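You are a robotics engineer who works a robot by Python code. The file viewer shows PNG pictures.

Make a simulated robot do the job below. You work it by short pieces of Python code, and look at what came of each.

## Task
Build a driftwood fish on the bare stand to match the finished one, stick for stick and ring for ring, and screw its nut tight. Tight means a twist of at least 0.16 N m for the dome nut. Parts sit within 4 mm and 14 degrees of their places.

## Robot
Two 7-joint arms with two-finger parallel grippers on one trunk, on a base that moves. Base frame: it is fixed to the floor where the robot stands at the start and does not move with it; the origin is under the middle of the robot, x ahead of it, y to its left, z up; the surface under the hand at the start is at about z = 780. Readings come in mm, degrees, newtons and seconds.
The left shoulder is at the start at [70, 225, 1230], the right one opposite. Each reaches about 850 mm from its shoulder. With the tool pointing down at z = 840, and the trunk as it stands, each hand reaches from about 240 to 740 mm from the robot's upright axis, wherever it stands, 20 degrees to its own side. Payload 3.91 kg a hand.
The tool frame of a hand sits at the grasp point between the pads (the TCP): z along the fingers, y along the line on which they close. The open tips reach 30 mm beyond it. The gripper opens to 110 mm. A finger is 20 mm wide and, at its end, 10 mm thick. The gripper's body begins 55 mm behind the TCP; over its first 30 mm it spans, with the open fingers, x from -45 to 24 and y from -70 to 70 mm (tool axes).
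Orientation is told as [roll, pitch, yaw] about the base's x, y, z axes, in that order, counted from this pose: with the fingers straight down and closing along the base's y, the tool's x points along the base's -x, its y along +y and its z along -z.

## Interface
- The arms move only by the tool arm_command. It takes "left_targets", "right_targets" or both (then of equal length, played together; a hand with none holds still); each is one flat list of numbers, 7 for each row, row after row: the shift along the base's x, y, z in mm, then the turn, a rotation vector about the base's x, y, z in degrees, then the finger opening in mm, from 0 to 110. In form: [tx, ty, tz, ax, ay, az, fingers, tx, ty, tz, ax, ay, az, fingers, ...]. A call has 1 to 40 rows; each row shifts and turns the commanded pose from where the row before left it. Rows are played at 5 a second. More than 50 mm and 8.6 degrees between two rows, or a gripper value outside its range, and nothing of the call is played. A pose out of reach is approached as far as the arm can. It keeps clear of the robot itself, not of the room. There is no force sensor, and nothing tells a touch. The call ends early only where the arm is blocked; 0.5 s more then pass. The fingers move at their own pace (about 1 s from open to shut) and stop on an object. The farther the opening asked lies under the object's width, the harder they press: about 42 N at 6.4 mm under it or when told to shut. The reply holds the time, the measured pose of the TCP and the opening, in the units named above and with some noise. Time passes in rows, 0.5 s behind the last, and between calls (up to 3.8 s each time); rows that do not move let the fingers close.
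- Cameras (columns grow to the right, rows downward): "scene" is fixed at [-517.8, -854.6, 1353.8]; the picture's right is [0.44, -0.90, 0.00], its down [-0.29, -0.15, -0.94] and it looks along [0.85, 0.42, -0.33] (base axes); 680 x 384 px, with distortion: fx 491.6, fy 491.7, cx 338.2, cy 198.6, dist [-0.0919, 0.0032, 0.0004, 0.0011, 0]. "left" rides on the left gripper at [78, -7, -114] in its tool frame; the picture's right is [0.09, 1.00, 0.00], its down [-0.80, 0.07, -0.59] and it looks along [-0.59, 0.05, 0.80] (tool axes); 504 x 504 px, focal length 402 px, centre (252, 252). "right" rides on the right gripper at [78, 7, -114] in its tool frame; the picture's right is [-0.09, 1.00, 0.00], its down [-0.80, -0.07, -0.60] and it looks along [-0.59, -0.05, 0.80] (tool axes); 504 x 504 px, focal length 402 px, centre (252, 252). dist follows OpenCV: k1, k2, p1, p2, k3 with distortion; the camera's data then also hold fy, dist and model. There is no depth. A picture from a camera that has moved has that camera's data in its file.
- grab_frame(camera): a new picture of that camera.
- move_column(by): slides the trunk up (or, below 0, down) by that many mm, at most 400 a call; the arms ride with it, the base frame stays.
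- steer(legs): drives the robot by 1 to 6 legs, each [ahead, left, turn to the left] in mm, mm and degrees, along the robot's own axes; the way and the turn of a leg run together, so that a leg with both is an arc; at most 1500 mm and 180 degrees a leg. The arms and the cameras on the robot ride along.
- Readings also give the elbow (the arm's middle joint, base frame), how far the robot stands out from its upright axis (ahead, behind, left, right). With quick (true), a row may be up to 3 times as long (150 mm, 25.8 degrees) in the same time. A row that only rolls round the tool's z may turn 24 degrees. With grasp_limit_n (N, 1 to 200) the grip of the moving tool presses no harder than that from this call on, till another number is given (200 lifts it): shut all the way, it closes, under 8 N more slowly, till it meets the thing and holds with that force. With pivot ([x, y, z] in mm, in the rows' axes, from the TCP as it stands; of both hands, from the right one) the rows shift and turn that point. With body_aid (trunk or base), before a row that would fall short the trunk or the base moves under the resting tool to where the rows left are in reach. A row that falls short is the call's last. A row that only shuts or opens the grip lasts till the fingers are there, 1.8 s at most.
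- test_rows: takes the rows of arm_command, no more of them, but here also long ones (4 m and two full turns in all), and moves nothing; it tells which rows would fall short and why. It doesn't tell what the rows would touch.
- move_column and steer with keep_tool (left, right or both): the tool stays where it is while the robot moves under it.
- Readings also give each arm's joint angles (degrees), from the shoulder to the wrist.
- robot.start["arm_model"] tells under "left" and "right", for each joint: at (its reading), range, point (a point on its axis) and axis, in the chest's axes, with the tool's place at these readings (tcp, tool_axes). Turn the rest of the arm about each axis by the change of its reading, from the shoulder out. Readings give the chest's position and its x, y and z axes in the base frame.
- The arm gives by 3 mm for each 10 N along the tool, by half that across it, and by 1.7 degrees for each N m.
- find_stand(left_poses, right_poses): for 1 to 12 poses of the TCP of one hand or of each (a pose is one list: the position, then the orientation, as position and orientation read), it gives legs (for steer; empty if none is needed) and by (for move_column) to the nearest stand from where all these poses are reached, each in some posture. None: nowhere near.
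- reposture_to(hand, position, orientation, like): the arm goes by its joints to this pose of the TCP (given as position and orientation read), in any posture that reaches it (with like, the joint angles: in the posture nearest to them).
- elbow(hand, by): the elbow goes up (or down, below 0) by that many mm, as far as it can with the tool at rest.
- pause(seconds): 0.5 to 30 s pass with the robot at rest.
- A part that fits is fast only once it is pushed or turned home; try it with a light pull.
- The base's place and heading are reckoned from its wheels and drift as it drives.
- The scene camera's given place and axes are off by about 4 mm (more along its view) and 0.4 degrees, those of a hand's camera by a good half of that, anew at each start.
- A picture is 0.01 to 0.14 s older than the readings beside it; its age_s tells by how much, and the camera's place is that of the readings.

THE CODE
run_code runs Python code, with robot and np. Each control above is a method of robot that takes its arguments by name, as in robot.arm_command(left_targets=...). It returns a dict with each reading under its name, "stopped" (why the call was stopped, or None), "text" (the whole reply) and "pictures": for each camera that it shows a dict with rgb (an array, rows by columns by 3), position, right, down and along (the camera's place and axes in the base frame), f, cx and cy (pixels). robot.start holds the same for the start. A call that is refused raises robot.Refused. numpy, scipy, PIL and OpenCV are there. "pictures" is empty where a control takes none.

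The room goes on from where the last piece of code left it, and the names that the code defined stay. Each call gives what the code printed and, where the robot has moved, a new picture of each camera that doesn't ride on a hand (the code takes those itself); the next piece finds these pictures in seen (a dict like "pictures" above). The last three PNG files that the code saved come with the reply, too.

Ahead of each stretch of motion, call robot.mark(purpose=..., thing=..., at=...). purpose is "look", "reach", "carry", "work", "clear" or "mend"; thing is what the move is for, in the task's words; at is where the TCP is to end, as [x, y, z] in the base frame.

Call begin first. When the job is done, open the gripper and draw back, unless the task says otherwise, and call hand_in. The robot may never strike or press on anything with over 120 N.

Request:
begin()

```text
The code runs in /workdir/runs/start0.
t: 0.0
left_position: [496.2, 127.2, 1067.3]
left_orientation: [0.1, 0.1, 0.0]
left_gripper_width: 109.9
left_joint angles: [117.5, 29.6, -108.0, 96.1, -83.7, 23.0, 154.0]
left_elbow: [315.1, 356.3, 1351.3]
right_position: [417.4, -327.0, 1039.4]
right_orientation: [0.2, 0.1, 0.0]
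right_gripper_width: 110.0
right_joint angles: [-25.8, 126.3, 23.9, 117.9, -67.8, 24.9, 138.7]
right_elbow: [168.1, -463.1, 1391.8]
trunk travel left (down, up): [-725.0, 215.0]
robot x, y, heading: [-1.3, -2.2, -0.2]
stands out: [545.0, 265.0, 429.0, 544.0]
chest position: [5.8, -0.4, 1229.5]
chest axes: [[1.0, 0.0, -0.004], [0.0, 1.0, 0.0009], [0.004, -0.0009, 1.0]]
at 0 s; pictures: scene
```

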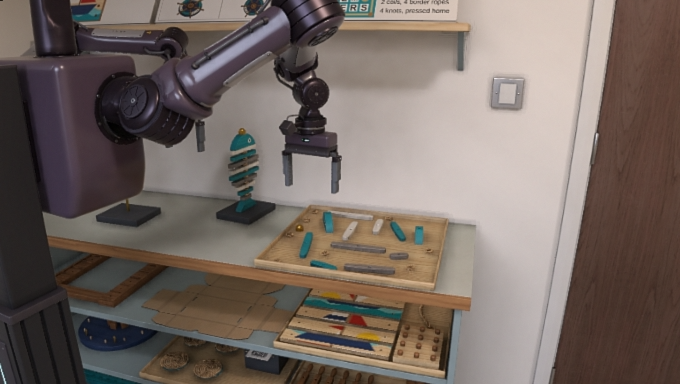

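```python
from PIL import Image
import cv2, json
print(robot.start.keys())
print(robot.start['arm_model'])
def save(p,name,scale=1):
    im=Image.fromarray(np.asarray(p['rgb']).astype(np.uint8))
    if scale!=1: im=im.resize((int(im.width*scale),int(im.height*scale)),Image.LANCZOS)
    im.save(name)
P={}
for c in ['scene','left','right']:
    r=robot.grab_frame(camera=c)
    p=r['pictures'][c]; P[c+'0']=p
    print(c,{k:v for k,v in p.items() if k!='rgb'})
    save(p,c+'0.png',2)
print(r['text'])
```

```text
dict_keys(['stopped', 'text', 't', 'left_position', 'left_orientation', 'left_gripper_width', 'left_joint angles', 'left_elbow', 'right_position', 'right_orientation', 'right_gripper_width', 'right_joint angles', 'right_elbow', 'trunk travel left (down, up)', 'robot x, y, heading', 'stands out', 'chest position', 'chest axes', 'pictures', 'arm_model'])
{'left': {'at': [117.49, 29.6, -107.98, 96.08, -83.74, 23.0, 154.01], 'range': [[-66.0, 170.0], [-23.0, 147.0], [-147.0, 147.0], [2.0, 144.0], [-84.0, 84.0], [-115.0, 115.0], [-172.0, 172.0]], 'point': [[65.1, 156.1, 0.3], [65.1, 226.1, 0.3], [134.4, 270.5, 36.6], [307.3, 357.8, 120.4], [459.1, 116.6, 100.8], [485.9, 129.4, 31.9], [486.2, 129.3, -23.1]], 'axis': [[0.0, -1.0, 0.0009], [-0.4651, 0.0008, 0.8853], [-0.7697, -0.4943, -0.404], [0.3074, 0.2676, -0.9132], [-0.8246, -0.4039, -0.396], [-0.4385, 0.8987, -0.0037], [-0.0068, 0.0008, 1.0]], 'slides': [False, False, False, False, False, False, False], 'tcp': [487.2, 129.2, -158.1], 'tool_axes': [[-1.0, -0.0002, -0.0068], [-0.0002, 1.0, -0.0008], [0.0068, -0.0008, -1.0]]}, 'right': {'at': [-25.75, 126.34, 23.94, 117.94, -67.78, 24.92, 138.66], 'range': [[-66.0, 170.0], [-23.0, 147.0], [-147.0, 147.0], [2.0, 144.0], [-84.0, 84.0], [-115.0, 115.0], [-172.0, 172.0]], 'point':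 [[65.1, -153.9, 0.6], [65.1, -223.9, 0.6], [88.1, -296.4, 48.8], [161.0, -460.7, 159.3], [383.6, -304.6, 71.4], [407.8, -325.5, 3.5], [408.2, -325.6, -51.5]], 'axis': [[0.0, -1.0, 0.0009], [-0.9024, 0.0004, 0.4309], [0.2553, -0.8051, 0.5354], [-0.0488, 0.5423, 0.8388], [0.678, -0.5986, 0.4265], [0.6605, 0.7508, 0.0039], [0.0069, -0.0008, -1.0]], 'slides': [False, False, False, False, False, False, False], 'tcp': [409.1, -325.7, -186.5], 'tool_axes': [[-1.0, -0.0001, -0.0069], [-0.0001, 1.0, -0.0008], [0.0069, -0.0008, -1.0]]}}
scene {'position': array([-517.8, -854.6, 1353.8]), 'right': array([ 0.4442, -0.8959,  0.    ]), 'down': array([-0.2938, -0.1457, -0.9447]), 'along': array([ 0.8464,  0.4196, -0.3279]), 'f': 491.6, 'cx': 338.2, 'cy': 198.6, 'fy': 491.7, 'dist': array([-0.0919,  0.0032,  0.0004,  0.0011,  0.    ]), 'model': 'radial', 'age_s': 0.019}
left {'position': array([ 418.2,  120.5, 1182.8]), 'right': array([-8.830e-02,  9.961e-01,  5.000e-04]), 'down': array([0.8015, 0.0708, 0.5938]), 'along': array([ 0.5914,  0.0528, -0.8046]), 'f': 401.8, 'cx': 252.0, 'cy': 252.0, 'age_s': 0.045}
right {'position': array([ 340.9, -320.1, 1155.4]), 'right': array([8.710e-02, 9.962e-01, 7.000e-04]), 'down': array([ 0.8025, -0.0706,  0.5925]), 'along': array([ 0.5903, -0.051 , -0.8056]), 'f': 401.8, 'cx': 252.0, 'cy': 252.0, 'age_s': 0.028}
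taken
at 0 s; pictures: scene0.png, left0.png, right0.png
```

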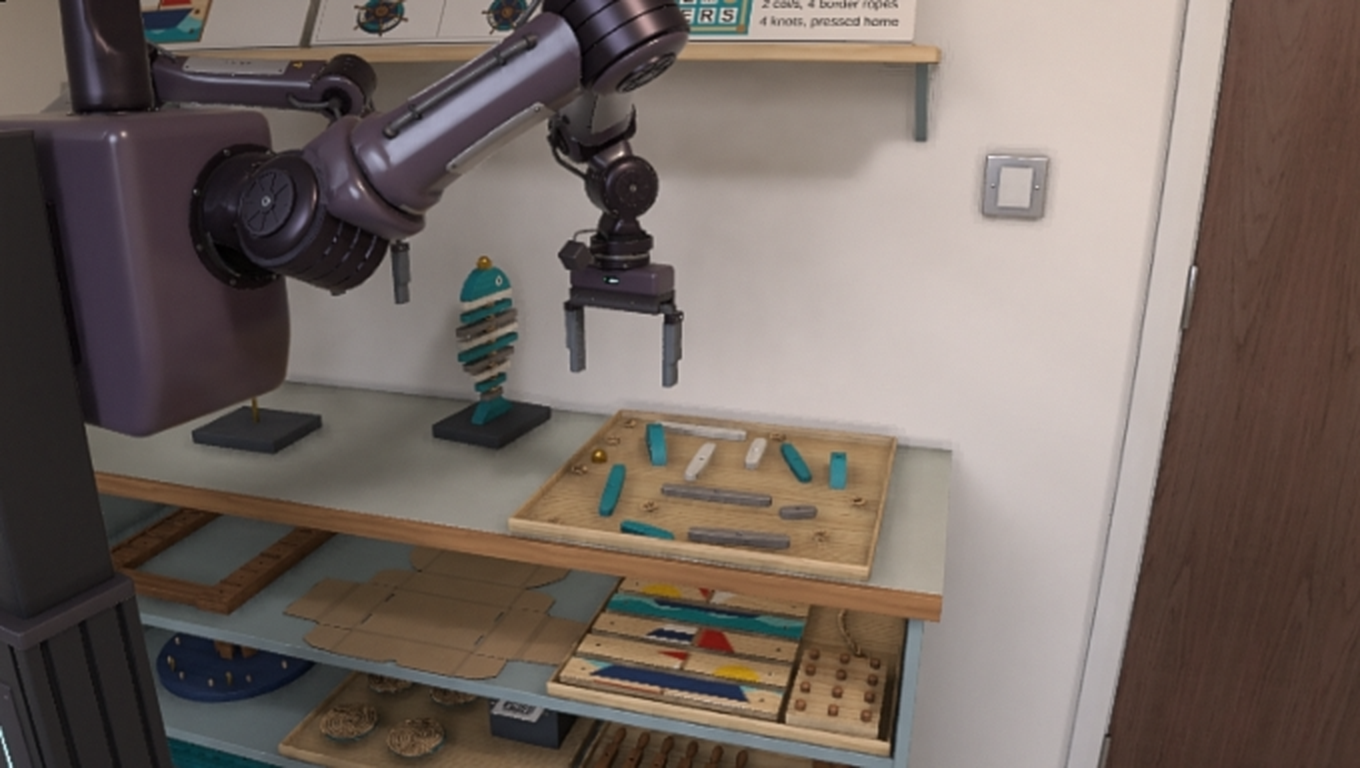

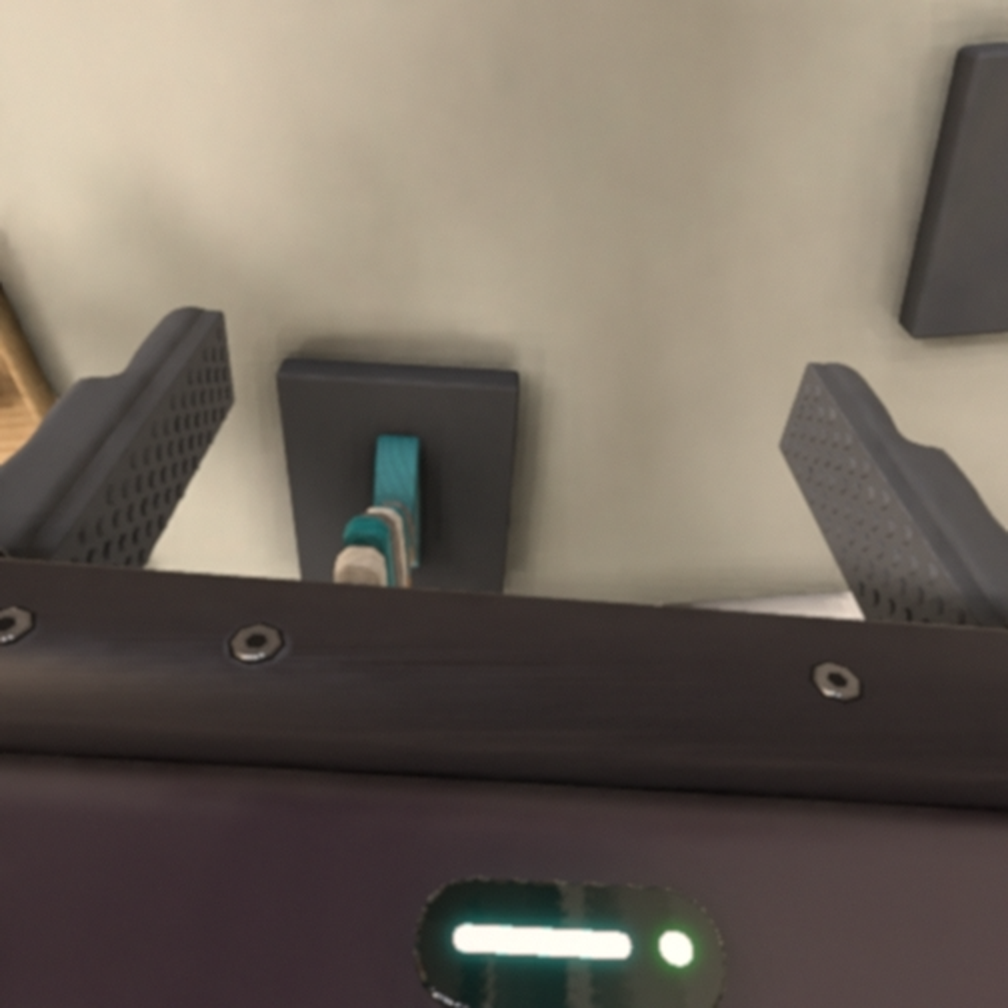

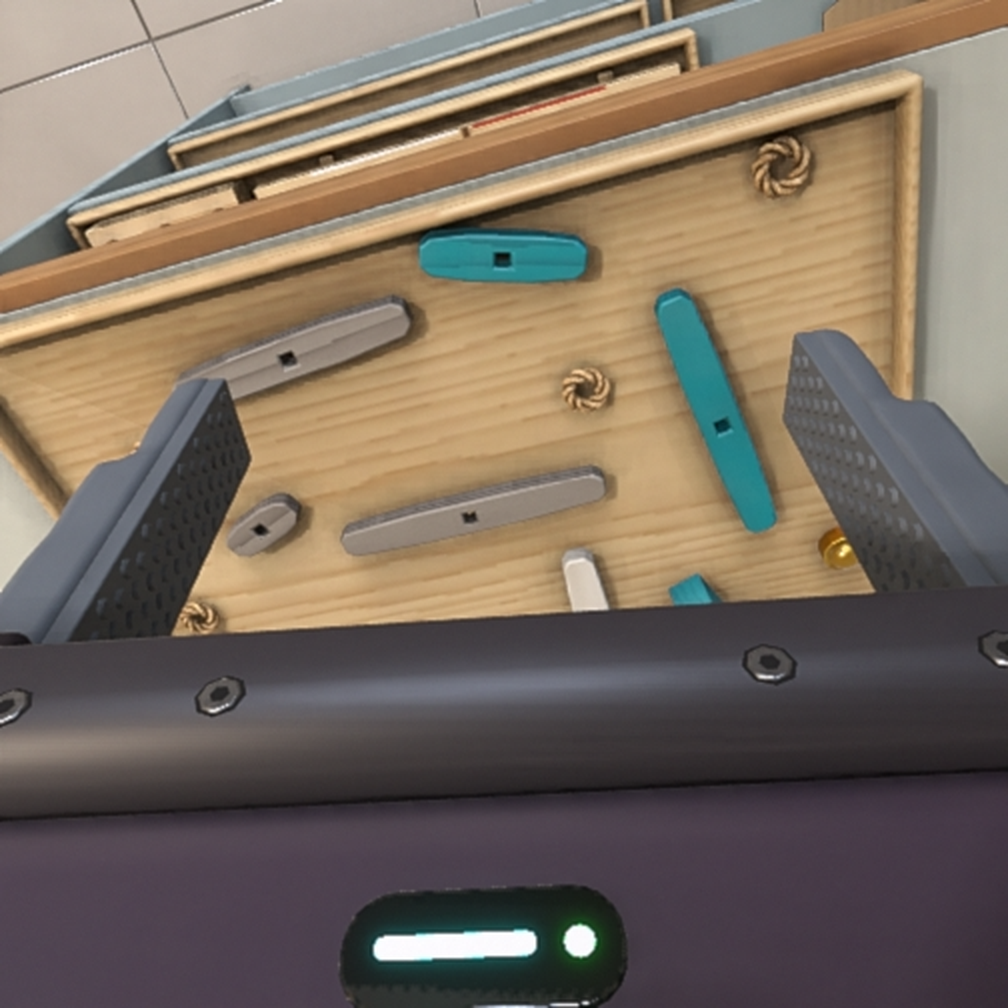

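```python
def crop(p,box,name,scale=6,rot=False):
    rgb=p['rgb'] if isinstance(p,dict) else p
    im=Image.fromarray(np.asarray(rgb).astype(np.uint8)).crop(box)
    im=im.resize((int(im.width*scale),int(im.height*scale)),Image.BICUBIC)
    if rot: im=im.rotate(180)
    im.save(name)
# average scene frames for noise reduction
fr=[robot.grab_frame(camera='scene')['pictures']['scene']['rgb'].astype(float) for i in range(8)]
avg=np.mean(fr,0)
P['scene_avg']=dict(P['scene0']);P['scene_avg']['rgb']=avg
crop(avg,(205,120,285,230),'a.png',9)
crop(avg,(245,195,460,300),'b.png',6)
crop(avg,(60,150,300,260),'c.png',5)
def ray(p,u,v):
    if 'dist' in p:
        K=np.array([[p['f'],0,p['cx']],[0,p['fy'],p['cy']],[0,0,1]])
        xy=cv2.undistortPoints(np.array([[[u,v]]],float),K,np.array(p['dist'])).ravel()
    else: xy=[(u-p['cx'])/p['f'],(v-p['cy'])/p['f']]
    d=np.array(p['along'])+xy[0]*np.array(p['right'])+xy[1]*np.array(p['down'])
    return np.array(p['position'],float),d/np.linalg.norm(d)
def onz(p,u,v,z):
    o,d=ray(p,u,v); return o+d*(z-o[2])/d[2]
def proj(p,X):
    X=np.asarray(X,float)-p['position']
    c=np.array([X@p['right'],X@p['down'],X@p['along']])
    x,y=c[0]/c[2],c[1]/c[2]
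    if 'dist' in p:
        k1,k2,p1,p2,k3=p['dist'];r2=x*x+y*y;k=1+k1*r2+k2*r2*r2+k3*r2**3
        x,y=x*k+2*p1*x*y+p2*(r2+2*x*x),y*k+p1*(r2+2*y*y)+2*p2*x*y
        return np.array([p['cx']+p['f']*x,p['cy']+p['fy']*y])
    return np.array([p['cx']+p['f']*x,p['cy']+p['f']*y])
def tri(obs):
    A=np.zeros((3,3));b=np.zeros(3)
    for p,u,v in obs:
        o,d=ray(p,u,v);M=np.eye(3)-np.outer(d,d);A+=M;b+=M@o
    X=np.linalg.solve(A,b)
    return X,[np.round(proj(p,X)-[u,v],1) for p,u,v in obs]
S=P['scene0']
for n,(u,v) in dict(bare=(127.5,210),model=(245,208),trayFL=(255,262),trayFR=(434,287),trayBR=(448,219),trayBL=(310,205),tblFR=(471,299),tblBR=(476,225)).items():
    print(n,onz(S,u,v,795).round(),onz(S,u,v,780).round())
```

```text
bare [512. 434. 795.] [540. 469. 780.]
model [703.  94. 795.] [736. 119. 780.]
trayFL [ 392. -168.  795.] [ 416. -150.  780.]
trayFR [ 469. -611.  795.] [ 495. -604.  780.]
trayBR [ 903. -531.  795.] [ 941. -522.  780.]
trayBL [824. -84. 795.] [860. -63. 780.]
tblFR [ 452. -699.  795.] [ 478. -695.  780.]
tblBR [ 892. -620.  795.] [ 930. -614.  780.]
at 0 s; pictures: a.png, b.png, c.png
```

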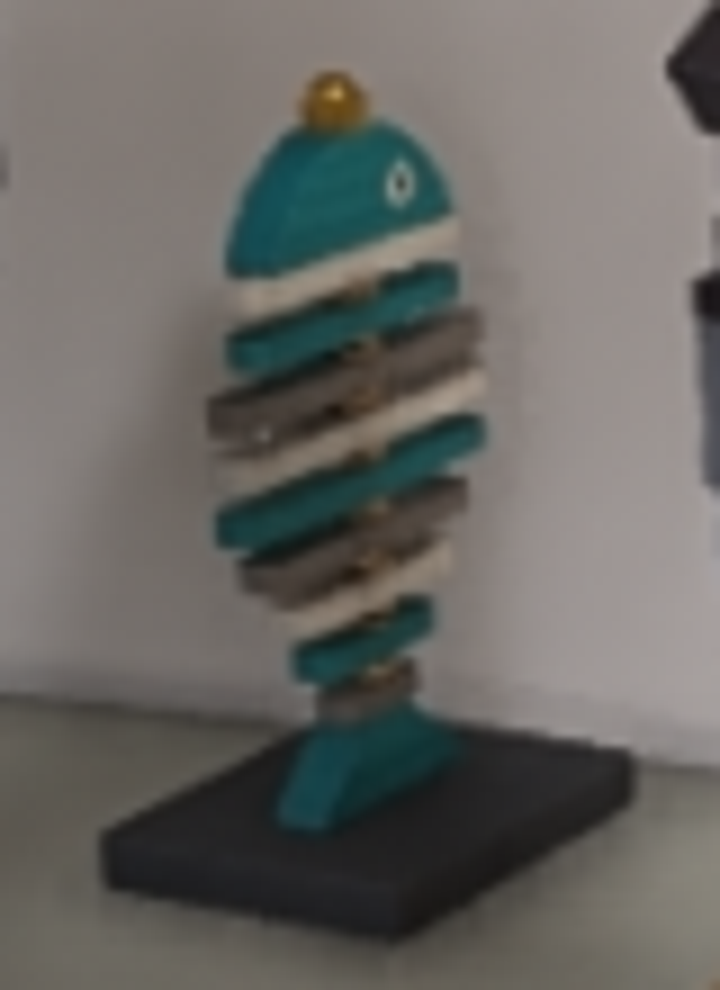

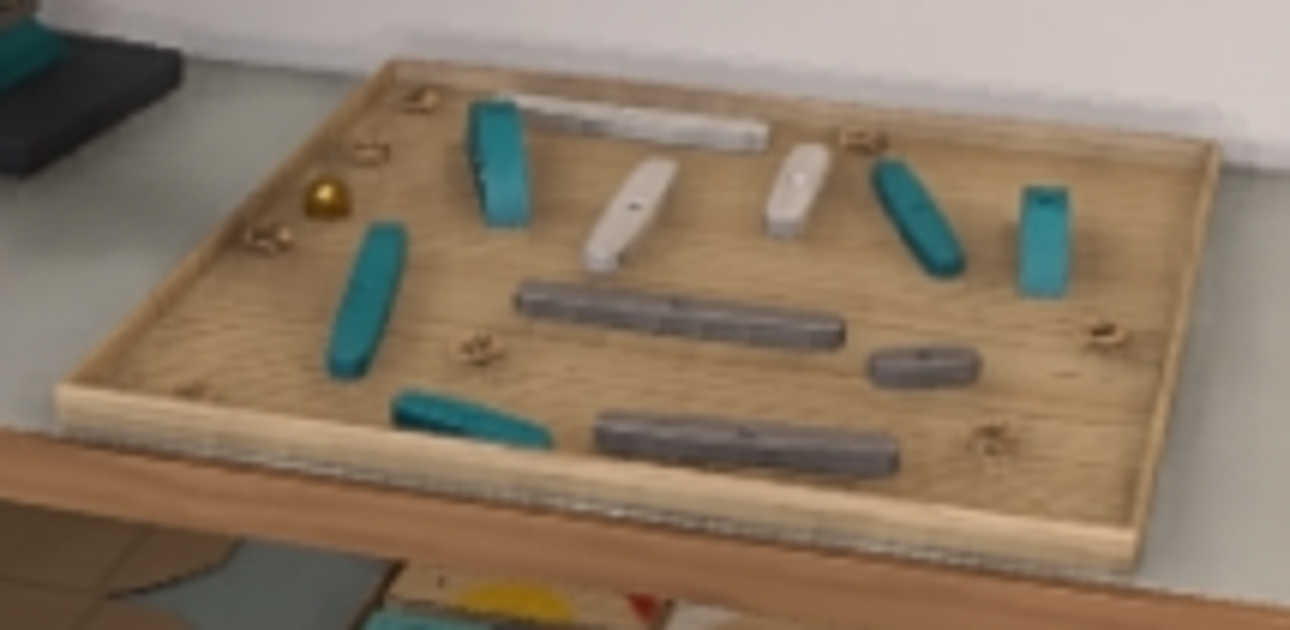

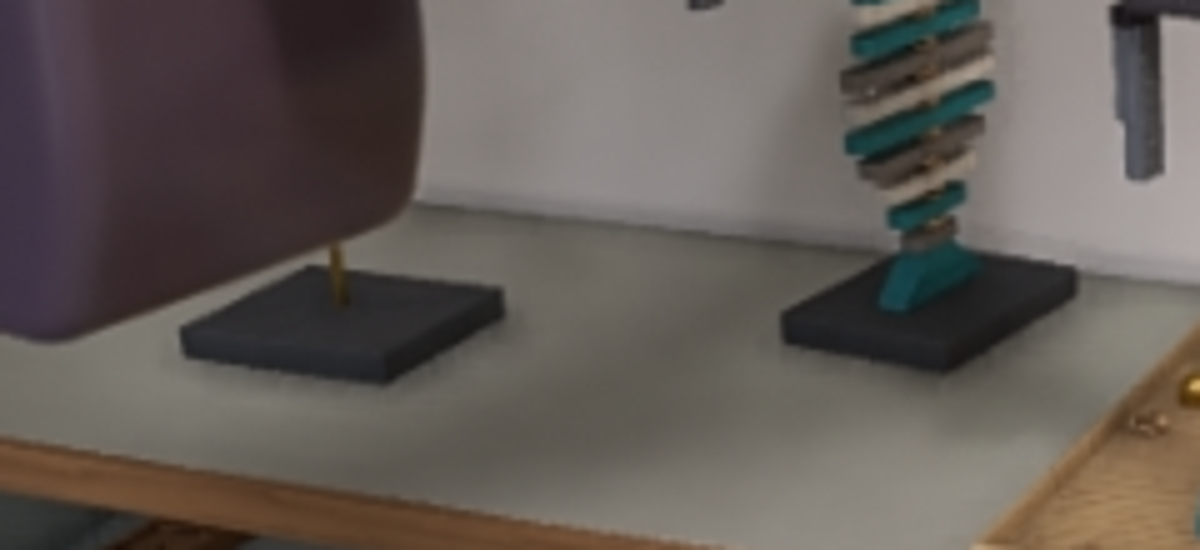

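```python
def avgframe(c,n=6):
    ps=[robot.grab_frame(camera=c)['pictures'][c] for i in range(n)]
    p=dict(ps[0]); p['rgb']=np.mean([q['rgb'].astype(float) for q in ps],0)
    for k in ['position','right','down','along']: p[k]=np.mean([q[k] for q in ps],0)
    p['sd']=np.std([q['position'] for q in ps],0)
    return p
R0=avgframe('right');L0=avgframe('left');S=P['scene_avg']
print(R0['sd'],L0['sd'])
def sb(x,y): return (245+x/6-0.5,195+y/6-0.5)
def h2(x,y): return (x/2-0.5,y/2-0.5)
for n,s,r in [('teal long',(367,285),(723,426)),('grey long',(680,302),(470,517)),('grey short',(925,355),(260,529)),('grey mid',(748,433),(288,358)),('ring',(480,347),(586,388)),('nut',(327,198),(838,549)),('ringR',(1105,333),(198,617)),('trayFL',(55,385),(920,72))]:
    print(n,*[np.round(x,1) for x in tri([(S,*sb(*s)),(R0,*h2(*r))])])
def sc(x,y): return (60+x/5-0.5,150+y/5-0.5)
for n,s,r in [('model FL',(781,312),(520,375)),('model FR',(945,342),(278,364)),('bare FR',(385,352),(960,46)),('bare BR',(503,288),(910,335))]:
    print(n,*[np.round(x,1) for x in tri([(S,*sc(*s)),(L0,*h2(*r))])])
for n,s in dict(FL=(181,330),FR=(385,352),BR=(503,288),BL=(312,266),rod=(344,305)).items(): print('bare',n,onz(S,*sc(*s),800).round(1))
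for n,s in dict(FL=(781,312),FR=(945,342),BR=(1077,268)).items(): print('model',n,onz(S,*sc(*s),800).round(1))
print('table edge R',[onz(R0,*h2(*q),780).round() for q in [(0,312),(500,166),(1000,28)]])
print('table edge S',[onz(S,*h2(*q),780).round() for q in [(100,475),(500,533),(942,597)]])
print('table back S',[onz(S,*h2(*q),780).round() for q in [(290,381),(600,413),(950,450)]])
```

```text
[5.68434189e-14 5.68434189e-14 2.27373675e-13] [0. 0. 0.]
teal long [ 562.8 -222.3  793.4] [[ 1.4 -0.2]
 [ 3.1 -2.2]]
grey long [ 607.3 -360.3  796.1] [[ 1.2 -0.8]
 [ 2.2 -2.6]]
grey short [ 604.5 -479.1  796.5] [[ 1.2 -1.1]
 [ 2.1 -3. ]]
grey mid [ 503.7 -438.   794.5] [[ 1.4 -0.8]
 [ 2.6 -3.1]]
ring [ 537.9 -293.3  787.6] [[ 1.  -0.3]
 [ 2.1 -1.8]]
nut [ 656.4 -146.2  788.2] [[ 1.6 -0.2]
 [ 3.7 -2.2]]
ringR [ 674.4 -539.6  790.2] [[ 0.9 -1.1]
 [ 1.6 -2.6]]
trayFL [ 404.9 -157.4  795.6] [[ 0.9  0.2]
 [ 3.1 -1.6]]
model FL [614.2 144.8 802. ] [[-0.5  0.2]
 [-1.2  1.2]]
model FR [618.7  18.6 802. ] [[-0.3  0.2]
 [-0.8  1. ]]
bare FR [444.7 312.3 805.1] [[ 0.6  0.1]
 [ 2.3 -1.4]]
bare BR [572.7 343.4 800.3] [[ 0.4 -0. ]
 [ 1.1 -0.6]]
bare FL [419.8 476.3 800. ]
bare FR [453.5 325.5 800. ]
bare BR [572.7 345.1 800. ]
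bare BL [545.  498.4 800. ]
bare rod [500.9 416.4 800. ]
model FL [620.8 148.4 800. ]
model FR [625.1  22.1 800. ]
model BR [776.2  23.8 800. ]
table edge R [array([ 477., -581.,  780.]), array([ 430., -330.,  780.]), array([ 395., -124.,  780.])]
table edge S [array([266., 499., 780.]), array([ 391., -150.,  780.]), array([ 482., -693.,  780.])]
table back S [array([725., 586., 780.]), array([836., -36., 780.]), array([ 932., -609.,  780.])]
at 0 s; pictures: none, as the robot has not moved
```

```python
from scipy.spatial.transform import Rotation as Rot
from scipy.optimize import least_squares
R_REF=np.diag([-1.,1,-1])
def rpy2R(o): return Rot.from_euler('xyz',o,degrees=True).as_matrix()@R_REF
def R2rpy(R): return Rot.from_matrix(R@R_REF.T).as_euler('xyz',degrees=True)
AM=robot.start['arm_model']
def fk(h,q,full=False):
    m=AM[h];R=np.eye(3);t=np.zeros(3);pts=[]
    for i in range(7):
        a=np.array(m['axis'][i]);a/=np.linalg.norm(a);p=np.array(m['point'][i])
        pts.append(R@p+t)
        Ri=Rot.from_rotvec(a*np.radians(q[i]-m['at'][i])).as_matrix()
        t=R@(p-Ri@p)+t;R=R@Ri
    T=R@np.array(m['tcp'])+t;A=R@np.array(m['tool_axes']).T
    return (T,A,np.array(pts)) if full else (T,A)
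for h in ['left','right']:
    T,A,pts=fk(h,[0,0,0,0,0,0,0],True);print(h,T.round(),A.round(2),pts.round())
for poses in [[[500,415,1080,0,0,100],[830,-380,810,0,0,0],[720,-540,810,0,0,0],[810,-130,810,0,0,0],[500,-440,810,0,0,90]],
              [[1100,-100,900,0,0,0]],[[830,-380,810,0,0,0]]]:
    try:
        r=robot.find_stand(right_poses=poses);print({k:v for k,v in r.items() if k!='pictures'})
    except Exception as e: print(e)
```

```text
left [  69.  225. -850.] [[-1.  0.  0.]
 [ 0.  1. -0.]
 [-0. -0. -1.]] [[  65.  156.    0.]
 [  65.  226.    0.]
 [  65.  226.  -90.]
 [  86.  226. -300.]
 [  67.  225. -585.]
 [  68.  225. -660.]
 [  68.  225. -715.]]
right [  68. -225. -850.] [[-1. -0.  0.]
 [-0.  1. -0.]
 [-0. -0. -1.]] [[  65. -154.    1.]
 [  65. -224.    1.]
 [  65. -224.  -89.]
 [  86. -224. -299.]
 [  67. -224. -585.]
 [  68. -225. -660.]
 [  68. -225. -715.]]
{'stopped': None, 'text': 'legs: [[75.0, -150.0, 0.0], [0.0, 0.0, 90.0]]\nby: -200.0', 'legs': [[75.0, -150.0, 0.0], [0.0, 0.0, 90.0]], 'by': -200.0}
{'stopped': None, 'text': 'legs: None\nby: None', 'legs': None, 'by': None}
{'stopped': None, 'text': 'legs: [[75.0, -225.0, 0.0], [0.0, 0.0, 60.0]]\nby: -200.0', 'legs': [[75.0, -225.0, 0.0], [0.0, 0.0, 60.0]], 'by': -200.0}
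at 0 s; pictures: scene
```

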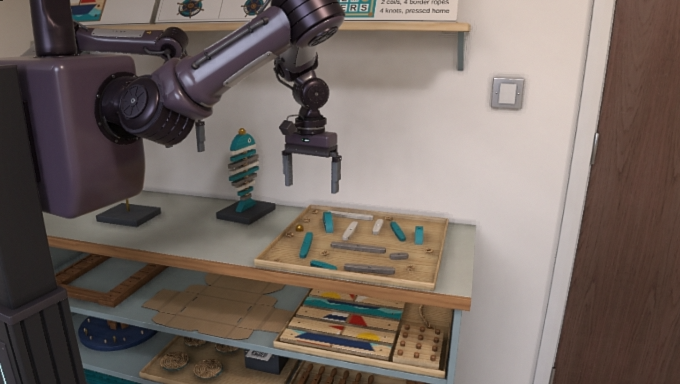

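```python
parts0={}
def stick(n,a,b,z=797):
    A=onz(S,*sb(*a),z);B=onz(S,*sb(*b),z);d=B-A
    parts0[n]=((A+B)/2,np.degrees(np.arctan2(d[1],d[0])));print(n,((A+B)/2).round(),round(parts0[n][1]),round(np.linalg.norm(d)))
stick('teal_L',(345,362),(387,224));stick('teal_S',(551,432),(393,396));stick('grey_M',(898,447),(597,417));stick('grey_L',(845,322),(516,287))
stick('grey_S',(980,353),(870,355));stick('white_M',(600,254),(662,160));stick('white_S',(782,218),(815,145));stick('white_L',(768,128),(495,98));stick('teal_M',(948,262),(885,160))
stick('tail',(1042,296),(1047,222),786);stick('head',(508,226),(487,140),786)
for i,q in enumerate([(420,100),(370,150),(268,238),(190,392),(480,350),(860,140),(1105,335),(990,440)]):
    parts0['ring%d'%i]=(onz(S,*sb(*q),789),None);print('ring',i,parts0['ring%d'%i][0].round())
parts0['nut']=(onz(S,*sb(327,198),794),None);print(parts0['nut'])
o,d=ray(S,205+335/9-.5,120+72/9-.5); 
t=np.linalg.norm(np.array([699,85])-o[:2])/np.linalg.norm(d[:2]);print('model top',o+t*d)
def ik(h,T,A,q0,w=0.02,qref=None):
    rg=np.array(AM[h]['range']);mid=rg.mean(1);hw=(rg[:,1]-rg[:,0])/2
    def f(q):
        t,a=fk(h,q)
        return np.r_[(t-T),Rot.from_matrix(a@A.T).as_rotvec()*300,w*20*((q-mid)/hw)**3]
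    r=least_squares(f,np.clip(q0,rg[:,0]+.1,rg[:,1]-.1),bounds=(rg[:,0],rg[:,1]),max_nfev=60)
    return r.x,np.linalg.norm(r.fun[:6]),np.min(np.minimum(r.x-rg[:,0],rg[:,1]-r.x))
for n,poses in [('a',[[900,-100,900,0,0,0]]),('b',[[950,-100,1000,0,0,0]]),('c',[[850,0,1000,0,0,0]]),('d',[[800,-225,1000,0,0,0]]),('e',[[830,-225,1000,0,0,0]]),('f',[[870,-225,1000,0,0,0]]),('g',[[930,-225,1000,0,0,0]]),('h',[[980,-225,1000,0,0,0]])]:
    r=robot.find_stand(right_poses=poses);print(poses,r['legs'],r['by'])
```

```text
teal_L [ 549. -226.  797.] 23 153
teal_S [ 458. -328.  797.] 90 75
grey_M [ 494. -437.  797.] 104 126
grey_L [ 597. -361.  797.] 102 152
grey_S [ 597. -479.  797.] 118 48
white_M [ 693. -292.  797.] 11 124
white_S [ 759. -354.  797.] 13 99
white_L [ 808. -237.  797.] 99 151
teal_M [ 750. -418.  797.] 34 130
tail [ 745. -486.  786.] 16 89
head [ 715. -206.  786.] 33 116
ring 0 [ 794. -118.  789.]
ring 1 [ 717. -131.  789.]
ring 2 [ 595. -144.  789.]
ring 3 [ 437. -202.  789.]
ring 4 [ 530. -295.  789.]
ring 5 [ 844. -354.  789.]
ring 6 [ 667. -539.  789.]
ring 7 [ 547. -526.  789.]
(array([ 640.76950542, -150.17637661,  794.        ]), None)
model top [ 699.79750751   83.96630544 1064.46362634]
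[[900, -100, 900, 0, 0, 0]] [[75.0, 0.0, 0.0], [0.0, 0.0, 60.0]] -100.0
[[950, -100, 1000, 0, 0, 0]] None None
[[850, 0, 1000, 0, 0, 0]] [[75.0, 0.0, 0.0], [0.0, 0.0, 60.0]] 0.0
[[800, -225, 1000, 0, 0, 0]] [[75.0, 0.0, 0.0], [0.0, 0.0, 60.0]] 0.0
[[830, -225, 1000, 0, 0, 0]] [[75.0, -75.0, 0.0], [0.0, 0.0, 60.0]] 0.0
[[870, -225, 1000, 0, 0, 0]] [[75.0, -150.0, 0.0], [0.0, 0.0, 60.0]] 0.0
[[930, -225, 1000, 0, 0, 0]] None None
[[980, -225, 1000, 0, 0, 0]] None None
at 0 s; pictures: scene
```

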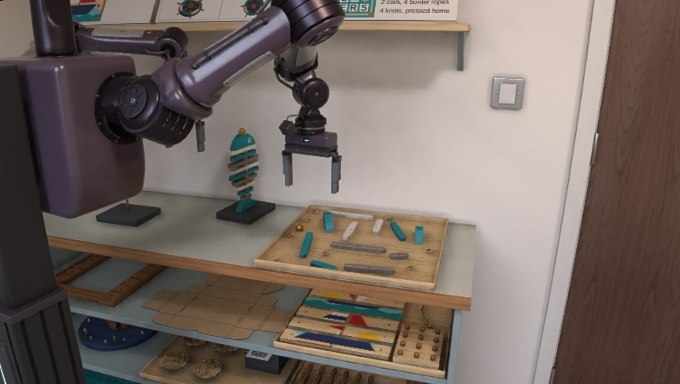

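```python
import time
def Rz(a): return Rot.from_euler('z',a,degrees=True).as_matrix()
def ik_an(h,T,A,n=36):
    # scan of elbow angle by numeric continuation
    best=None
    for q0 in seeds[h]:
        q,e,m=ik(h,T,A,np.array(q0,float))
        sc_=(m if e<1.0 else -e)
        if best is None or sc_>best[0]: best=(sc_,q)
    return best
seeds={'right':[[-25,126,24,118,-68,25,138],[60,60,-60,90,30,30,0],[60,60,60,90,-30,30,0]],'left':[[117,30,-108,96,-83,23,154]]}
def tochest(st,T,A):
    x,y,psi,z=st;R=Rz(psi);c=np.array([x,y,0])+R@[7,0,0]+[0,0,z]
    return R.T@(np.array(T)-c),R.T@A
print(AM['right']['at'])
t0=time.time()
st=(50,-100,60,1180)
for n,(p,a) in list(parts0.items())+[('rod',(np.array([500,415,1075.]),102))]:
    sh=np.array([st[0],st[1],0])+Rz(st[2])@[72,-225,0]
    b=np.degrees(np.arctan2(p[1]-sh[1],p[0]-sh[0]))
    if a is None: yaws=[b]
    else: yaws=[a,a-180]
    for yw in yaws:
        T=np.array([p[0],p[1],815 if n!='rod' else p[2]]);T,A=tochest(st,T,rpy2R([0,0,yw]))
        s,q=ik_an('right',T,A);print(n,round(b),round(yw),round(np.hypot(*(p-sh)[:2])),round(s,1),q.round())
print(time.time()-t0)
```

```text
[-25.75, 126.34, 23.94, 117.94, -67.78, 24.92, 138.66]
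teal_L -16 23 278 17.1 [ 37. 127. -91. 127. -36.  -1. 127.]
teal_L -16 -157 278 16.7 [ 25. 127. -86. 127. -28.   1. -50.]
teal_S -45 90 251 13.1 [125.  52. 101. 131.  47.  -7.  62.]
teal_S -45 -90 251 11.8 [ -13.  128. -100.  132.   21.   -2. -127.]
grey_M -53 104 358 30.1 [127.  65.  89. 110.  54.   3.  50.]
grey_M -53 -76 358 30.0 [ -25.  117. -107.  111.   40.    8. -137.]
grey_L -34 102 380 37.8 [124.  52. 103. 106.  46.   9.  69.]
grey_L -34 -78 380 21.2 [ -19.  126.  -88.  108.   18.   16. -126.]
grey_S -46 118 456 31.5 [  -5.  115. -113.   91.   28.   25.   33.]
grey_S -46 -62 456 34.7 [ -27.  112. -103.   89.   42.   20. -137.]
white_M -19 11 436 30.2 [ 39. 117. -89.  94. -42.  18. 124.]
white_M -19 -169 436 33.1 [116.  45. 114.  93.  46.  16.  -1.]
white_S -23 13 520 38.4 [ 32. 109. -89.  71. -40.  31. 115.]
white_S -23 -167 520 36.5 [  9. 111. -80.  74. -23.  36. -53.]
white_L -9 99 534 42.2 [-20. 105. -35.  66. -41.  33.  40.]
white_L -9 -81 534 19.3 [ -47.  121.  -45.   70.    7.   40. -104.]
teal_M -30 34 541 37.7 [ 29. 109. -99.  66. -27.  38.  96.]
teal_M -30 -146 541 37.4 [  7. 110. -92.  68.  -8.  41. -69.]
tail -36 16 573 31.0 [  36.  106. -116.   56.  -16.   47.  115.]
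tail -36 -164 573 39.6 [  -1.  102. -107.   54.   26.   45.  -31.]
head -7 33 438 36.9 [ 21. 110. -67.  93. -45.  17. 112.]
head -7 -147 438 28.9 [ -9. 118. -54.  95. -25.  23. -56.]
ring0 4 4 514 21.9 [-44. 106.   1.  70. -51.  25. 142.]
ring1 3 3 437 26.7 [ 15. 102. -49.  91. -56.  11. 145.]
ring2 1 1 314 14.0 [ 35. 113. -74. 119. -49.   0. 158.]
ring3 -19 -19 164 -4.2 [ -57.  147.  -57.  144.   34.  -17. -170.]
ring4 -30 -30 288 6.7 [  47.  136. -106.  125.  -35.    1.  165.]
ring5 -20 -20 599 15.9 [-50.  99. -22.  41. -30.  51. 154.]
ring6 -45 -45 548 25.0 [ -28.   96. -113.   54.   59.   26. -132.]
ring7 -55 -55 460 27.5 [ -30.  104. -113.   85.   54.   15. -144.]
nut 0 0 360 16.1 [ 25. 112. -66. 110. -47.   6. 156.]
rod 69 102 606 -16.8 [ 115.   -6. -147.   32.  -78.   62.   81.]
rod 69 -78 606 -16.8 [ 115.   -6. -147.   32.  -78.   62.  -99.]
13.499124526977539
at 0 s; pictures: none, as the robot has not moved
```

```python
def rodr(a,th):
    K=np.array([[0,-a[2],a[1]],[a[2],0,-a[0]],[-a[1],a[0],0]]);return np.eye(3)+np.sin(th)*K+(1-np.cos(th))*K@K
MOD={h:dict(ax=[np.array(a)/np.linalg.norm(a) for a in AM[h]['axis']],pt=[np.array(p) for p in AM[h]['point']],at=np.array(AM[h]['at']),rg=np.array(AM[h]['range']),tcp=np.array(AM[h]['tcp']),A=np.array(AM[h]['tool_axes']).T) for h in AM}
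def fkj(h,q):
    m=MOD[h];R=np.eye(3);t=np.zeros(3);pts=[];axs=[];dq=np.radians(q-m['at'])
    for i in range(7):
        p=m['pt'][i];pts.append(R@p+t);axs.append(R@m['ax'][i])
        Ri=rodr(m['ax'][i],dq[i]);t=R@(p-Ri@p)+t;R=R@Ri
    T=R@m['tcp']+t;pts=np.array(pts);axs=np.array(axs)
    J=np.vstack([np.cross(axs,T-pts).T,axs.T*300])
    return T,R@m['A'],J,pts,axs
def ik2(h,T,A,q0,it=60,k=0.15):
    rg=MOD[h]['rg'];q=np.array(q0,float)
    for i in range(it):
        t,a,J,_,_=fkj(h,q)
        e=np.r_[T-t,Rot.from_matrix(A@a.T).as_rotvec()*300]
        n=np.linalg.norm(e)
        if n>100: e*=100/n
        Jp=J.T@np.linalg.inv(J@J.T+25*np.eye(6))
        g=(np.exp(-(q-rg[:,0])/15)-np.exp(-(rg[:,1]-q)/15))
        g=g/max(np.abs(g).max(),0.05)
        dq=Jp@e+(np.eye(7)-Jp@J)@g*k*(1-i/it)**2
        q=np.clip(q+np.degrees(dq),rg[:,0],rg[:,1])
    t,a,*_=fkj(h,q);e=np.linalg.norm(np.r_[T-t,Rot.from_matrix(A@a.T).as_rotvec()*300])
    return q,e,np.min(np.minimum(q-rg[:,0],rg[:,1]-q))
print(fkj('right',np.zeros(7))[4].round(2))
rng=np.random.default_rng(0)
def allsol(h,T,A,n=25):
    rg=MOD[h]['rg'];out=[]
    for i in range(n):
        q,e,m=ik2(h,T,A,rg[:,0]+rng.random(7)*(rg[:,1]-rg[:,0]))
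        if e<1.5 and not any(np.abs(q-o[1]).max()<15 for o in out): out.append((m,q))
    return sorted(out,key=lambda o:-o[0])
for st in [(50,-100,60,1180),(50,-100,60,1230),(50,-100,60,1300),(50,-30,50,1230)]:
  for yw in [102,-78]:
    T,A=tochest(st,[500,415,1085],rpy2R([0,0,yw]))
    print(st,yw,[(round(m),q.round().tolist()) for m,q in allsol('right',T,A)])
```

```text
[[ 0. -1.  0.]
 [-1.  0. -0.]
 [ 0. -0. -1.]
 [ 0. -1.  0.]
 [-1. -0. -0.]
 [ 0. -1.  0.]
 [ 0. -0. -1.]]
(50, -100, 60, 1180) 102 [(0, [95.0, -3.0, 23.0, 2.0, -72.0, -114.0, 33.0]), (0, [95.0, -14.0, -21.0, 2.0, 72.0, -114.0, -100.0])]
(50, -100, 60, 1180) -78 []
(50, -100, 60, 1230) 102 []
(50, -100, 60, 1230) -78 [(3, [89.0, -14.0, -20.0, 5.0, 77.0, -110.0, 76.0])]
(50, -100, 60, 1300) 102 [(3, [57.0, -8.0, -3.0, 54.0, -4.0, -112.0, -30.0]), (3, [58.0, -6.0, -11.0, 53.0, 16.0, -112.0, -46.0]), (2, [60.0, -10.0, 10.0, 49.0, -35.0, -113.0, -5.0]), (2, [61.0, -5.0, -19.0, 48.0, 38.0, -113.0, -64.0]), (1, [70.0, -8.0, -26.0, 31.0, 67.0, -114.0, -90.0]), (1, [70.0, -8.0, 21.0, 31.0, -67.0, -114.0, 24.0])]
(50, -100, 60, 1300) -78 [(3, [57.0, -7.0, -5.0, 54.0, -0.0, -112.0, 147.0]), (2, [86.0, -16.0, 1.0, 4.0, 78.0, -88.0, 76.0]), (1, [69.0, -9.0, 20.0, 33.0, -65.0, -114.0, -158.0])]
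(50, -30, 50, 1230) 102 [(7, [117.0, -8.0, -140.0, 45.0, -70.0, 57.0, 89.0]), (0, [114.0, -21.0, 147.0, 36.0, 82.0, 51.0, -149.0])]
(50, -30, 50, 1230) -78 [(6, [118.0, -8.0, -141.0, 46.0, -68.0, 57.0, -90.0]), (0, [114.0, -21.0, 147.0, 36.0, 81.0, 51.0, 31.0])]
at 0 s; pictures: none, as the robot has not moved
```

```python
TN=10.5
def uv(p): return np.array([p[0]*np.cos(np.radians(TN))+p[1]*np.sin(np.radians(TN)),-p[0]*np.sin(np.radians(TN))+p[1]*np.cos(np.radians(TN))])
def onu(p,u_,v_,U):
    o,d=ray(p,u_,v_);n=np.array([np.cos(np.radians(TN)),np.sin(np.radians(TN)),0]);return o+d*(U-o@n)/(d@n)
for U in (815,830):print('bracket top/bottom on wall',onu(S,463,32,U).round(),onu(S,463,70,U).round(),'shelf end',onu(S,470,27,U).round())
crop(S,(400,0,500,80),'a.png',8)
seedsR=[[30,100,-80,90,-30,20,0],[-10,110,-90,90,20,20,-60],[100,10,-120,60,-50,30,-60]]
def best(st,p,yaws,tilt=30):
    res=[]
    for yw in yaws:
        A=rpy2R([0,tilt,yw]);T=np.array(p)-22*A[:,2]
        T,A=tochest(st,T,A);b=(-999,None)
        for s in seedsR:
            q,e,m=ik2('right',T,A,s,it=30)
            v=m if e<2 else -e
            if v>b[0]: b=(v,q)
        res.append((b[0],yw,b[1]))
    return res
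t0=time.time()
for st in [(55,-90,60,1180),(60,-40,50,1180),(55,-60,50,1130),(60,-40,40,1130)]:
    print(st,uv(st).round())
    sh=np.array([st[0],st[1],0])+Rz(st[2])@[72,-225,0]
    for n,(p,a) in list(parts0.items())+[('rod',(np.array([500,415,1075.]),102))]:
        b=np.degrees(np.arctan2(p[1]-sh[1],p[0]-sh[0]))
        yaws=[a,a-180] if a is not None else [b-180,b-90,b+90]
        print('  ',n,round(np.hypot(*(p-sh)[:2])),[(round(m),round(y)) for m,y,q in best(st,p,yaws)])
print(time.time()-t0)
```

```text
bracket top/bottom on wall [ 927. -530. 1351.] [ 928. -537. 1246.] shelf end [ 930. -548. 1364.]
bracket top/bottom on wall [ 942. -527. 1351.] [ 943. -534. 1244.] shelf end [ 945. -545. 1365.]
(55, -90, 60, 1180) [ 38. -99.]
   teal_L 277 [(17, 23), (9, -157)]
   teal_S 255 [(7, 90), (15, -90)]
   grey_M 363 [(17, 104), (1, -76)]
   grey_L 381 [(27, 102), (19, -78)]
   grey_S 460 [(26, 118), (0, -62)]
   white_M 435 [(-14, 11), (25, -169)]
   white_S 519 [(0, 13), (31, -167)]
   white_L 531 [(6, 99), (50, -81)]
   teal_M 541 [(-37, 34), (24, -146)]
   tail 575 [(-108, 16), (22, -164)]
   head 434 [(-81, 33), (28, -147)]
   ring0 508 [(44, -178), (46, -88), (-59, 92)]
   ring1 432 [(30, -179), (36, -89), (-67, 91)]
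   ring2 309 [(9, -181), (26, -91), (-90, 89)]
   ring3 163 [(-50, -202), (9, -112), (8, 68)]
   ring4 289 [(6, -212), (22, -122), (27, 58)]
   ring5 598 [(38, -201), (-77, -111), (0, 69)]
   ring6 552 [(36, -226), (10, -136), (42, 44)]
   ring7 465 [(34, -236), (-33, -146), (36, 34)]
   nut 355 [(16, -182), (27, -92), (-91, 88)]
   rod 595 [(-295, 102), (27, -78)]
(60, -40, 50, 1180) [ 52. -50.]
   teal_L 287 [(3, 23), (11, -157)]
   teal_S 268 [(9, 90), (29, -90)]
   grey_M 376 [(20, 104), (4, -76)]
   grey_L 393 [(29, 102), (37, -78)]
   grey_S 473 [(25, 118), (4, -62)]
   white_M 445 [(-54, 11), (26, -169)]
   white_S 530 [(-140, 13), (32, -167)]
   white_L 540 [(7, 99), (9, -81)]
   teal_M 553 [(-38, 34), (41, -146)]
   tail 587 [(-232, 16), (35, -164)]
   head 443 [(-104, 33), (32, -147)]
   ring0 515 [(47, -179), (28, -89), (2, 91)]
   ring1 439 [(31, -180), (41, -90), (0, 90)]
   ring2 316 [(10, -183), (28, -93), (-12, 87)]
   ring3 174 [(-25, -205), (10, -115), (-6, 65)]
   ring4 300 [(7, -213), (30, -123), (17, 57)]
   ring5 608 [(44, -202), (22, -112), (3, 68)]
   ring6 565 [(33, -227), (16, -137), (14, 43)]
   ring7 478 [(29, -236), (-19, -146), (39, 34)]
   nut 363 [(17, -183), (31, -93), (-12, 87)]
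   rod 588 [(-245, 102), (29, -78)]
(55, -60, 50, 1130) [ 43. -69.]
   teal_L 285 [(-2, 23), (3, -157)]
   teal_S 257 [(2, 90), (22, -90)]
   grey_M 363 [(11, 104), (20, -76)]
   grey_L 386 [(24, 102), (28, -78)]
   grey_S 461 [(15, 118), (18, -62)]
   white_M 443 [(1, 11), (17, -169)]
   white_S 527 [(-27, 13), (24, -167)]
   white_L 541 [(0, 99), (38, -81)]
   teal_M 547 [(4, 34), (31, -146)]
   tail 580 [(-392, 16), (35, -164)]
   head 445 [(-187, 33), (25, -147)]
   ring0 521 [(42, -177), (38, -87), (-6, 93)]
   ring1 444 [(28, -178), (36, -88), (-7, 92)]
   ring2 321 [(6, -179), (22, -89), (-64, 91)]
   ring3 171 [(-148, -198), (3, -108), (2, 72)]
   ring4 294 [(0, -210), (19, -120), (16, 60)]
   ring5 606 [(39, -200), (37, -110), (2, 70)]
   ring6 554 [(24, -225), (20, -135), (7, 45)]
   ring7 465 [(19, -234), (1, -144), (30, 36)]
   nut 367 [(13, -180), (28, -90), (-59, 90)]
   rod 608 [(-292, 102), (28, -78)]
(60, -40, 40, 1130) [ 52. -50.]
   teal_L 295 [(-163, 23), (3, -157)]
   teal_S 256 [(4, 90), (16, -90)]
   grey_M 359 [(13, 104), (27, -76)]
   grey_L 389 [(22, 102), (25, -78)]
   grey_S 460 [(20, 118), (41, -62)]
   white_M 451 [(-14, 11), (26, -169)]
   white_S 534 [(-145, 13), (32, -167)]
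   white_L 552 [(1, 99), (6, -81)]
   teal_M 552 [(4, 34), (33, -146)]
   tail 582 [(-79, 16), (34, -164)]
   head 457 [(-206, 33), (35, -147)]
   ring0 536 [(32, -175), (23, -85), (-5, 95)]
   ring1 459 [(31, -176), (36, -86), (-2, 94)]
   ring2 336 [(8, -176), (31, -86), (0, 94)]
   ring3 181 [(-172, -192), (3, -102), (-48, 78)]
   ring4 299 [(2, -205), (16, -115), (4, 65)]
   ring5 614 [(44, -198), (18, -108), (6, 72)]
   ring6 553 [(25, -222), (29, -132), (-56, 48)]
   ring7 460 [(16, -231), (21, -141), (24, 39)]
   nut 381 [(16, -178), (35, -88), (-2, 92)]
   rod 629 [(-210, 102), (31, -78)]
9.253463983535767
at 0 s; pictures: a.png
```

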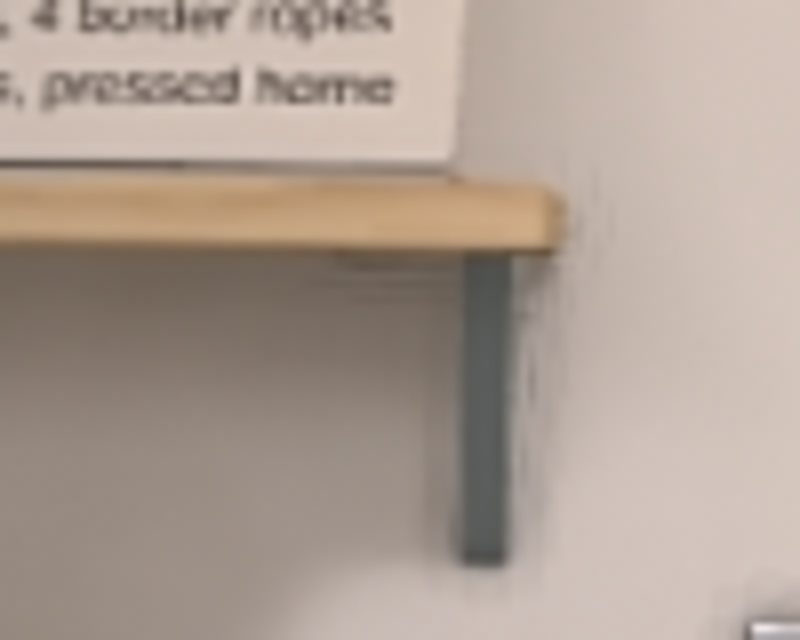

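```python
def ortho(p,c,z,size,res=0.25,ang=0):
    # top view; picture up = heading ang, right = heading ang-90
    w,h=(size,size) if np.isscalar(size) else size
    nx,ny=int(w/res),int(h/res)
    a=(np.arange(nx)-(nx-1)/2)*res;b=-(np.arange(ny)-(ny-1)/2)*res
    aa,bb=np.meshgrid(a,b);up=np.array([np.cos(np.radians(ang)),np.sin(np.radians(ang))]);rt=np.array([up[1],-up[0]])
    X=np.stack([c[0]+aa*rt[0]+bb*up[0],c[1]+aa*rt[1]+bb*up[1],np.full_like(aa,z)],-1)-p['position']
    zc=X@p['along'];x=X@p['right']/zc;y=X@p['down']/zc
    if 'dist' in p:
        k1,k2,p1,p2,k3=p['dist'];r2=x*x+y*y;k=1+k1*r2+k2*r2*r2;x,y=x*k,y*k
    im=cv2.remap(np.asarray(p['rgb']).astype(np.float32),(p['cx']+p['f']*x).astype(np.float32),(p['cy']+p['f']*y).astype(np.float32),cv2.INTER_CUBIC)
    def back(i,j): return np.array(c[:2])+(i-(nx-1)/2)*res*rt-(j-(ny-1)/2)*res*up
    return np.clip(im,0,255).astype(np.uint8),back
im,bk=ortho(R0,(540,-340),796,(480,320),0.35,TN);Image.fromarray(im).save('a.png')
crop(L0,(120,160,280,310),'b.png',6,True)
```

```text
at 0 s; pictures: a.png, b.png
```

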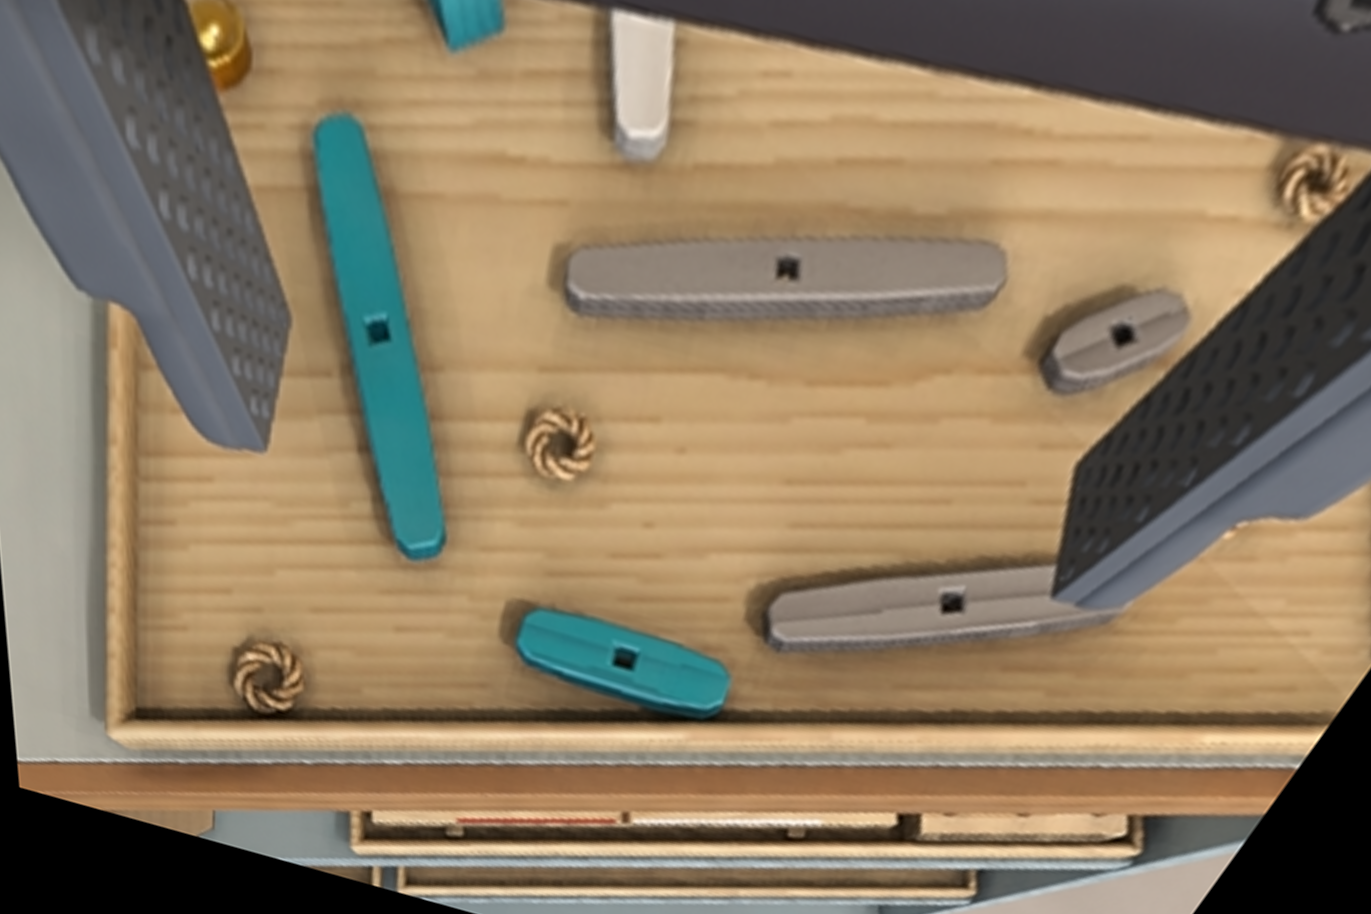

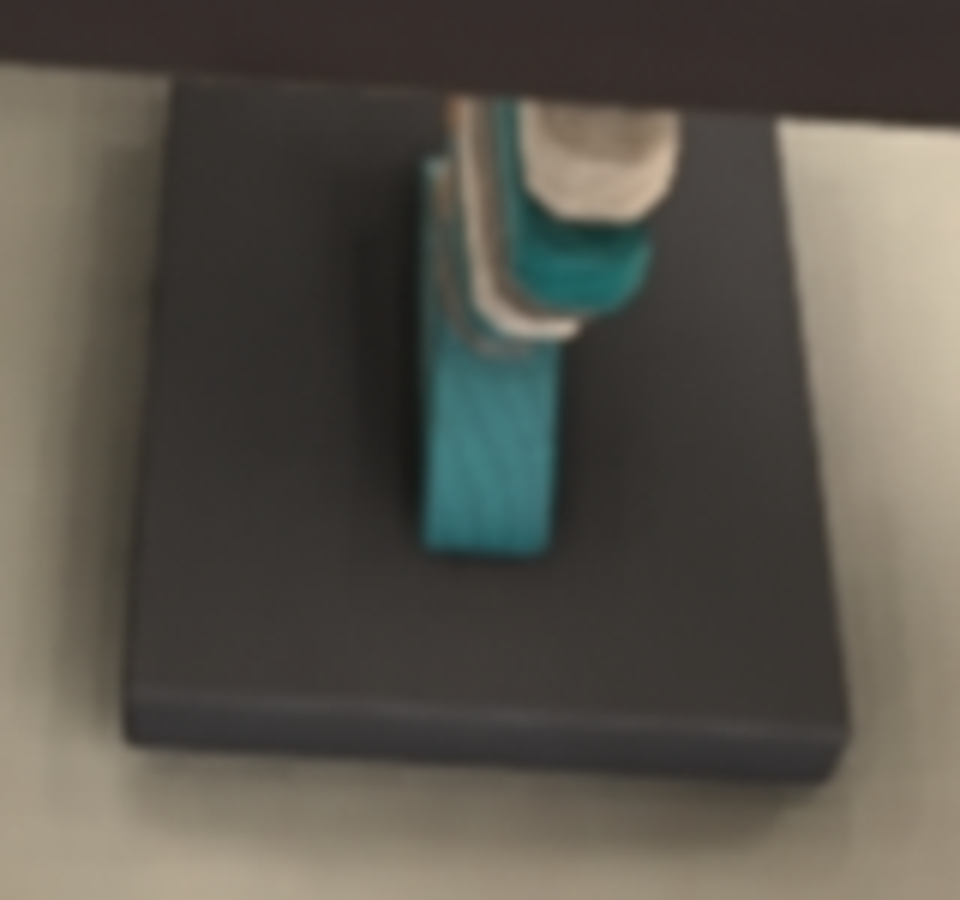

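```python
from scipy.spatial.transform import Slerp
TILT=30
def G(yaw,tilt=TILT): return rpy2R([0,tilt,yaw])
def rows_lin(p0,R0_,wps,g=110):
    rows=[];p,R=np.array(p0,float),R0_
    for T,A in wps:
        rows+=list(np.array(T)-p)+list(Rot.from_matrix(A@R.T).as_rotvec(degrees=True))+[g];p,R=np.array(T,float),A
    return [float(x) for x in rows]
st0=robot.start
def emu(st,T,A):
    T,A=tochest(st,T,A);return T+np.array(st0['chest position']),A
def cyc(st,n,yaw):
    p=parts0[n][0];A=G(yaw);T=np.array([p[0],p[1],790])-25*A[:,2]
    rod=np.array([500,415,1065])-22*G(-78)[:,2]
    mid=np.array([540,60,1130])
    return [(T+[0,0,90],A),(T,A),(T+[0,0,120],A),(mid,G((yaw-78)/2)),(rod+[0,0,30],G(-78)),(rod-[0,0,70],G(-78)),(rod+[0,0,30],G(-78))]
st=(45,-45,45,1200)
p0=np.array(st0['right_position']);R00=rpy2R(st0['right_orientation'])
w=[(np.array([450,-400,1000]),G(-90,15))]+[emu(st,*x) for x in cyc(st,'tail',-164)]
r=robot.test_rows(right_targets=rows_lin(p0,R00,w));print({k:v for k,v in r.items() if k!='pictures'})
```

```text
{'stopped': None, 'text': 'right hand would fall short: row 1, 2, 3, 4, 5, 6, 7, 8 (row 1: joint 5, 7 at its end (1 is at the shoulder); short by 32.0 mm and 35.0 degrees; another posture of the arm reaches the last pose; with body_aid the robot looks for a place from which the rows are in reach)', 'right hand would fall short': 'row 1, 2, 3, 4, 5, 6, 7, 8 (row 1: joint 5, 7 at its end (1 is at the shoulder); short by 32.0 mm and 35.0 degrees; another posture of the arm reaches the last pose; with body_aid the robot looks for a place from which the rows are in reach)'}
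at 0 s; pictures: scene
```

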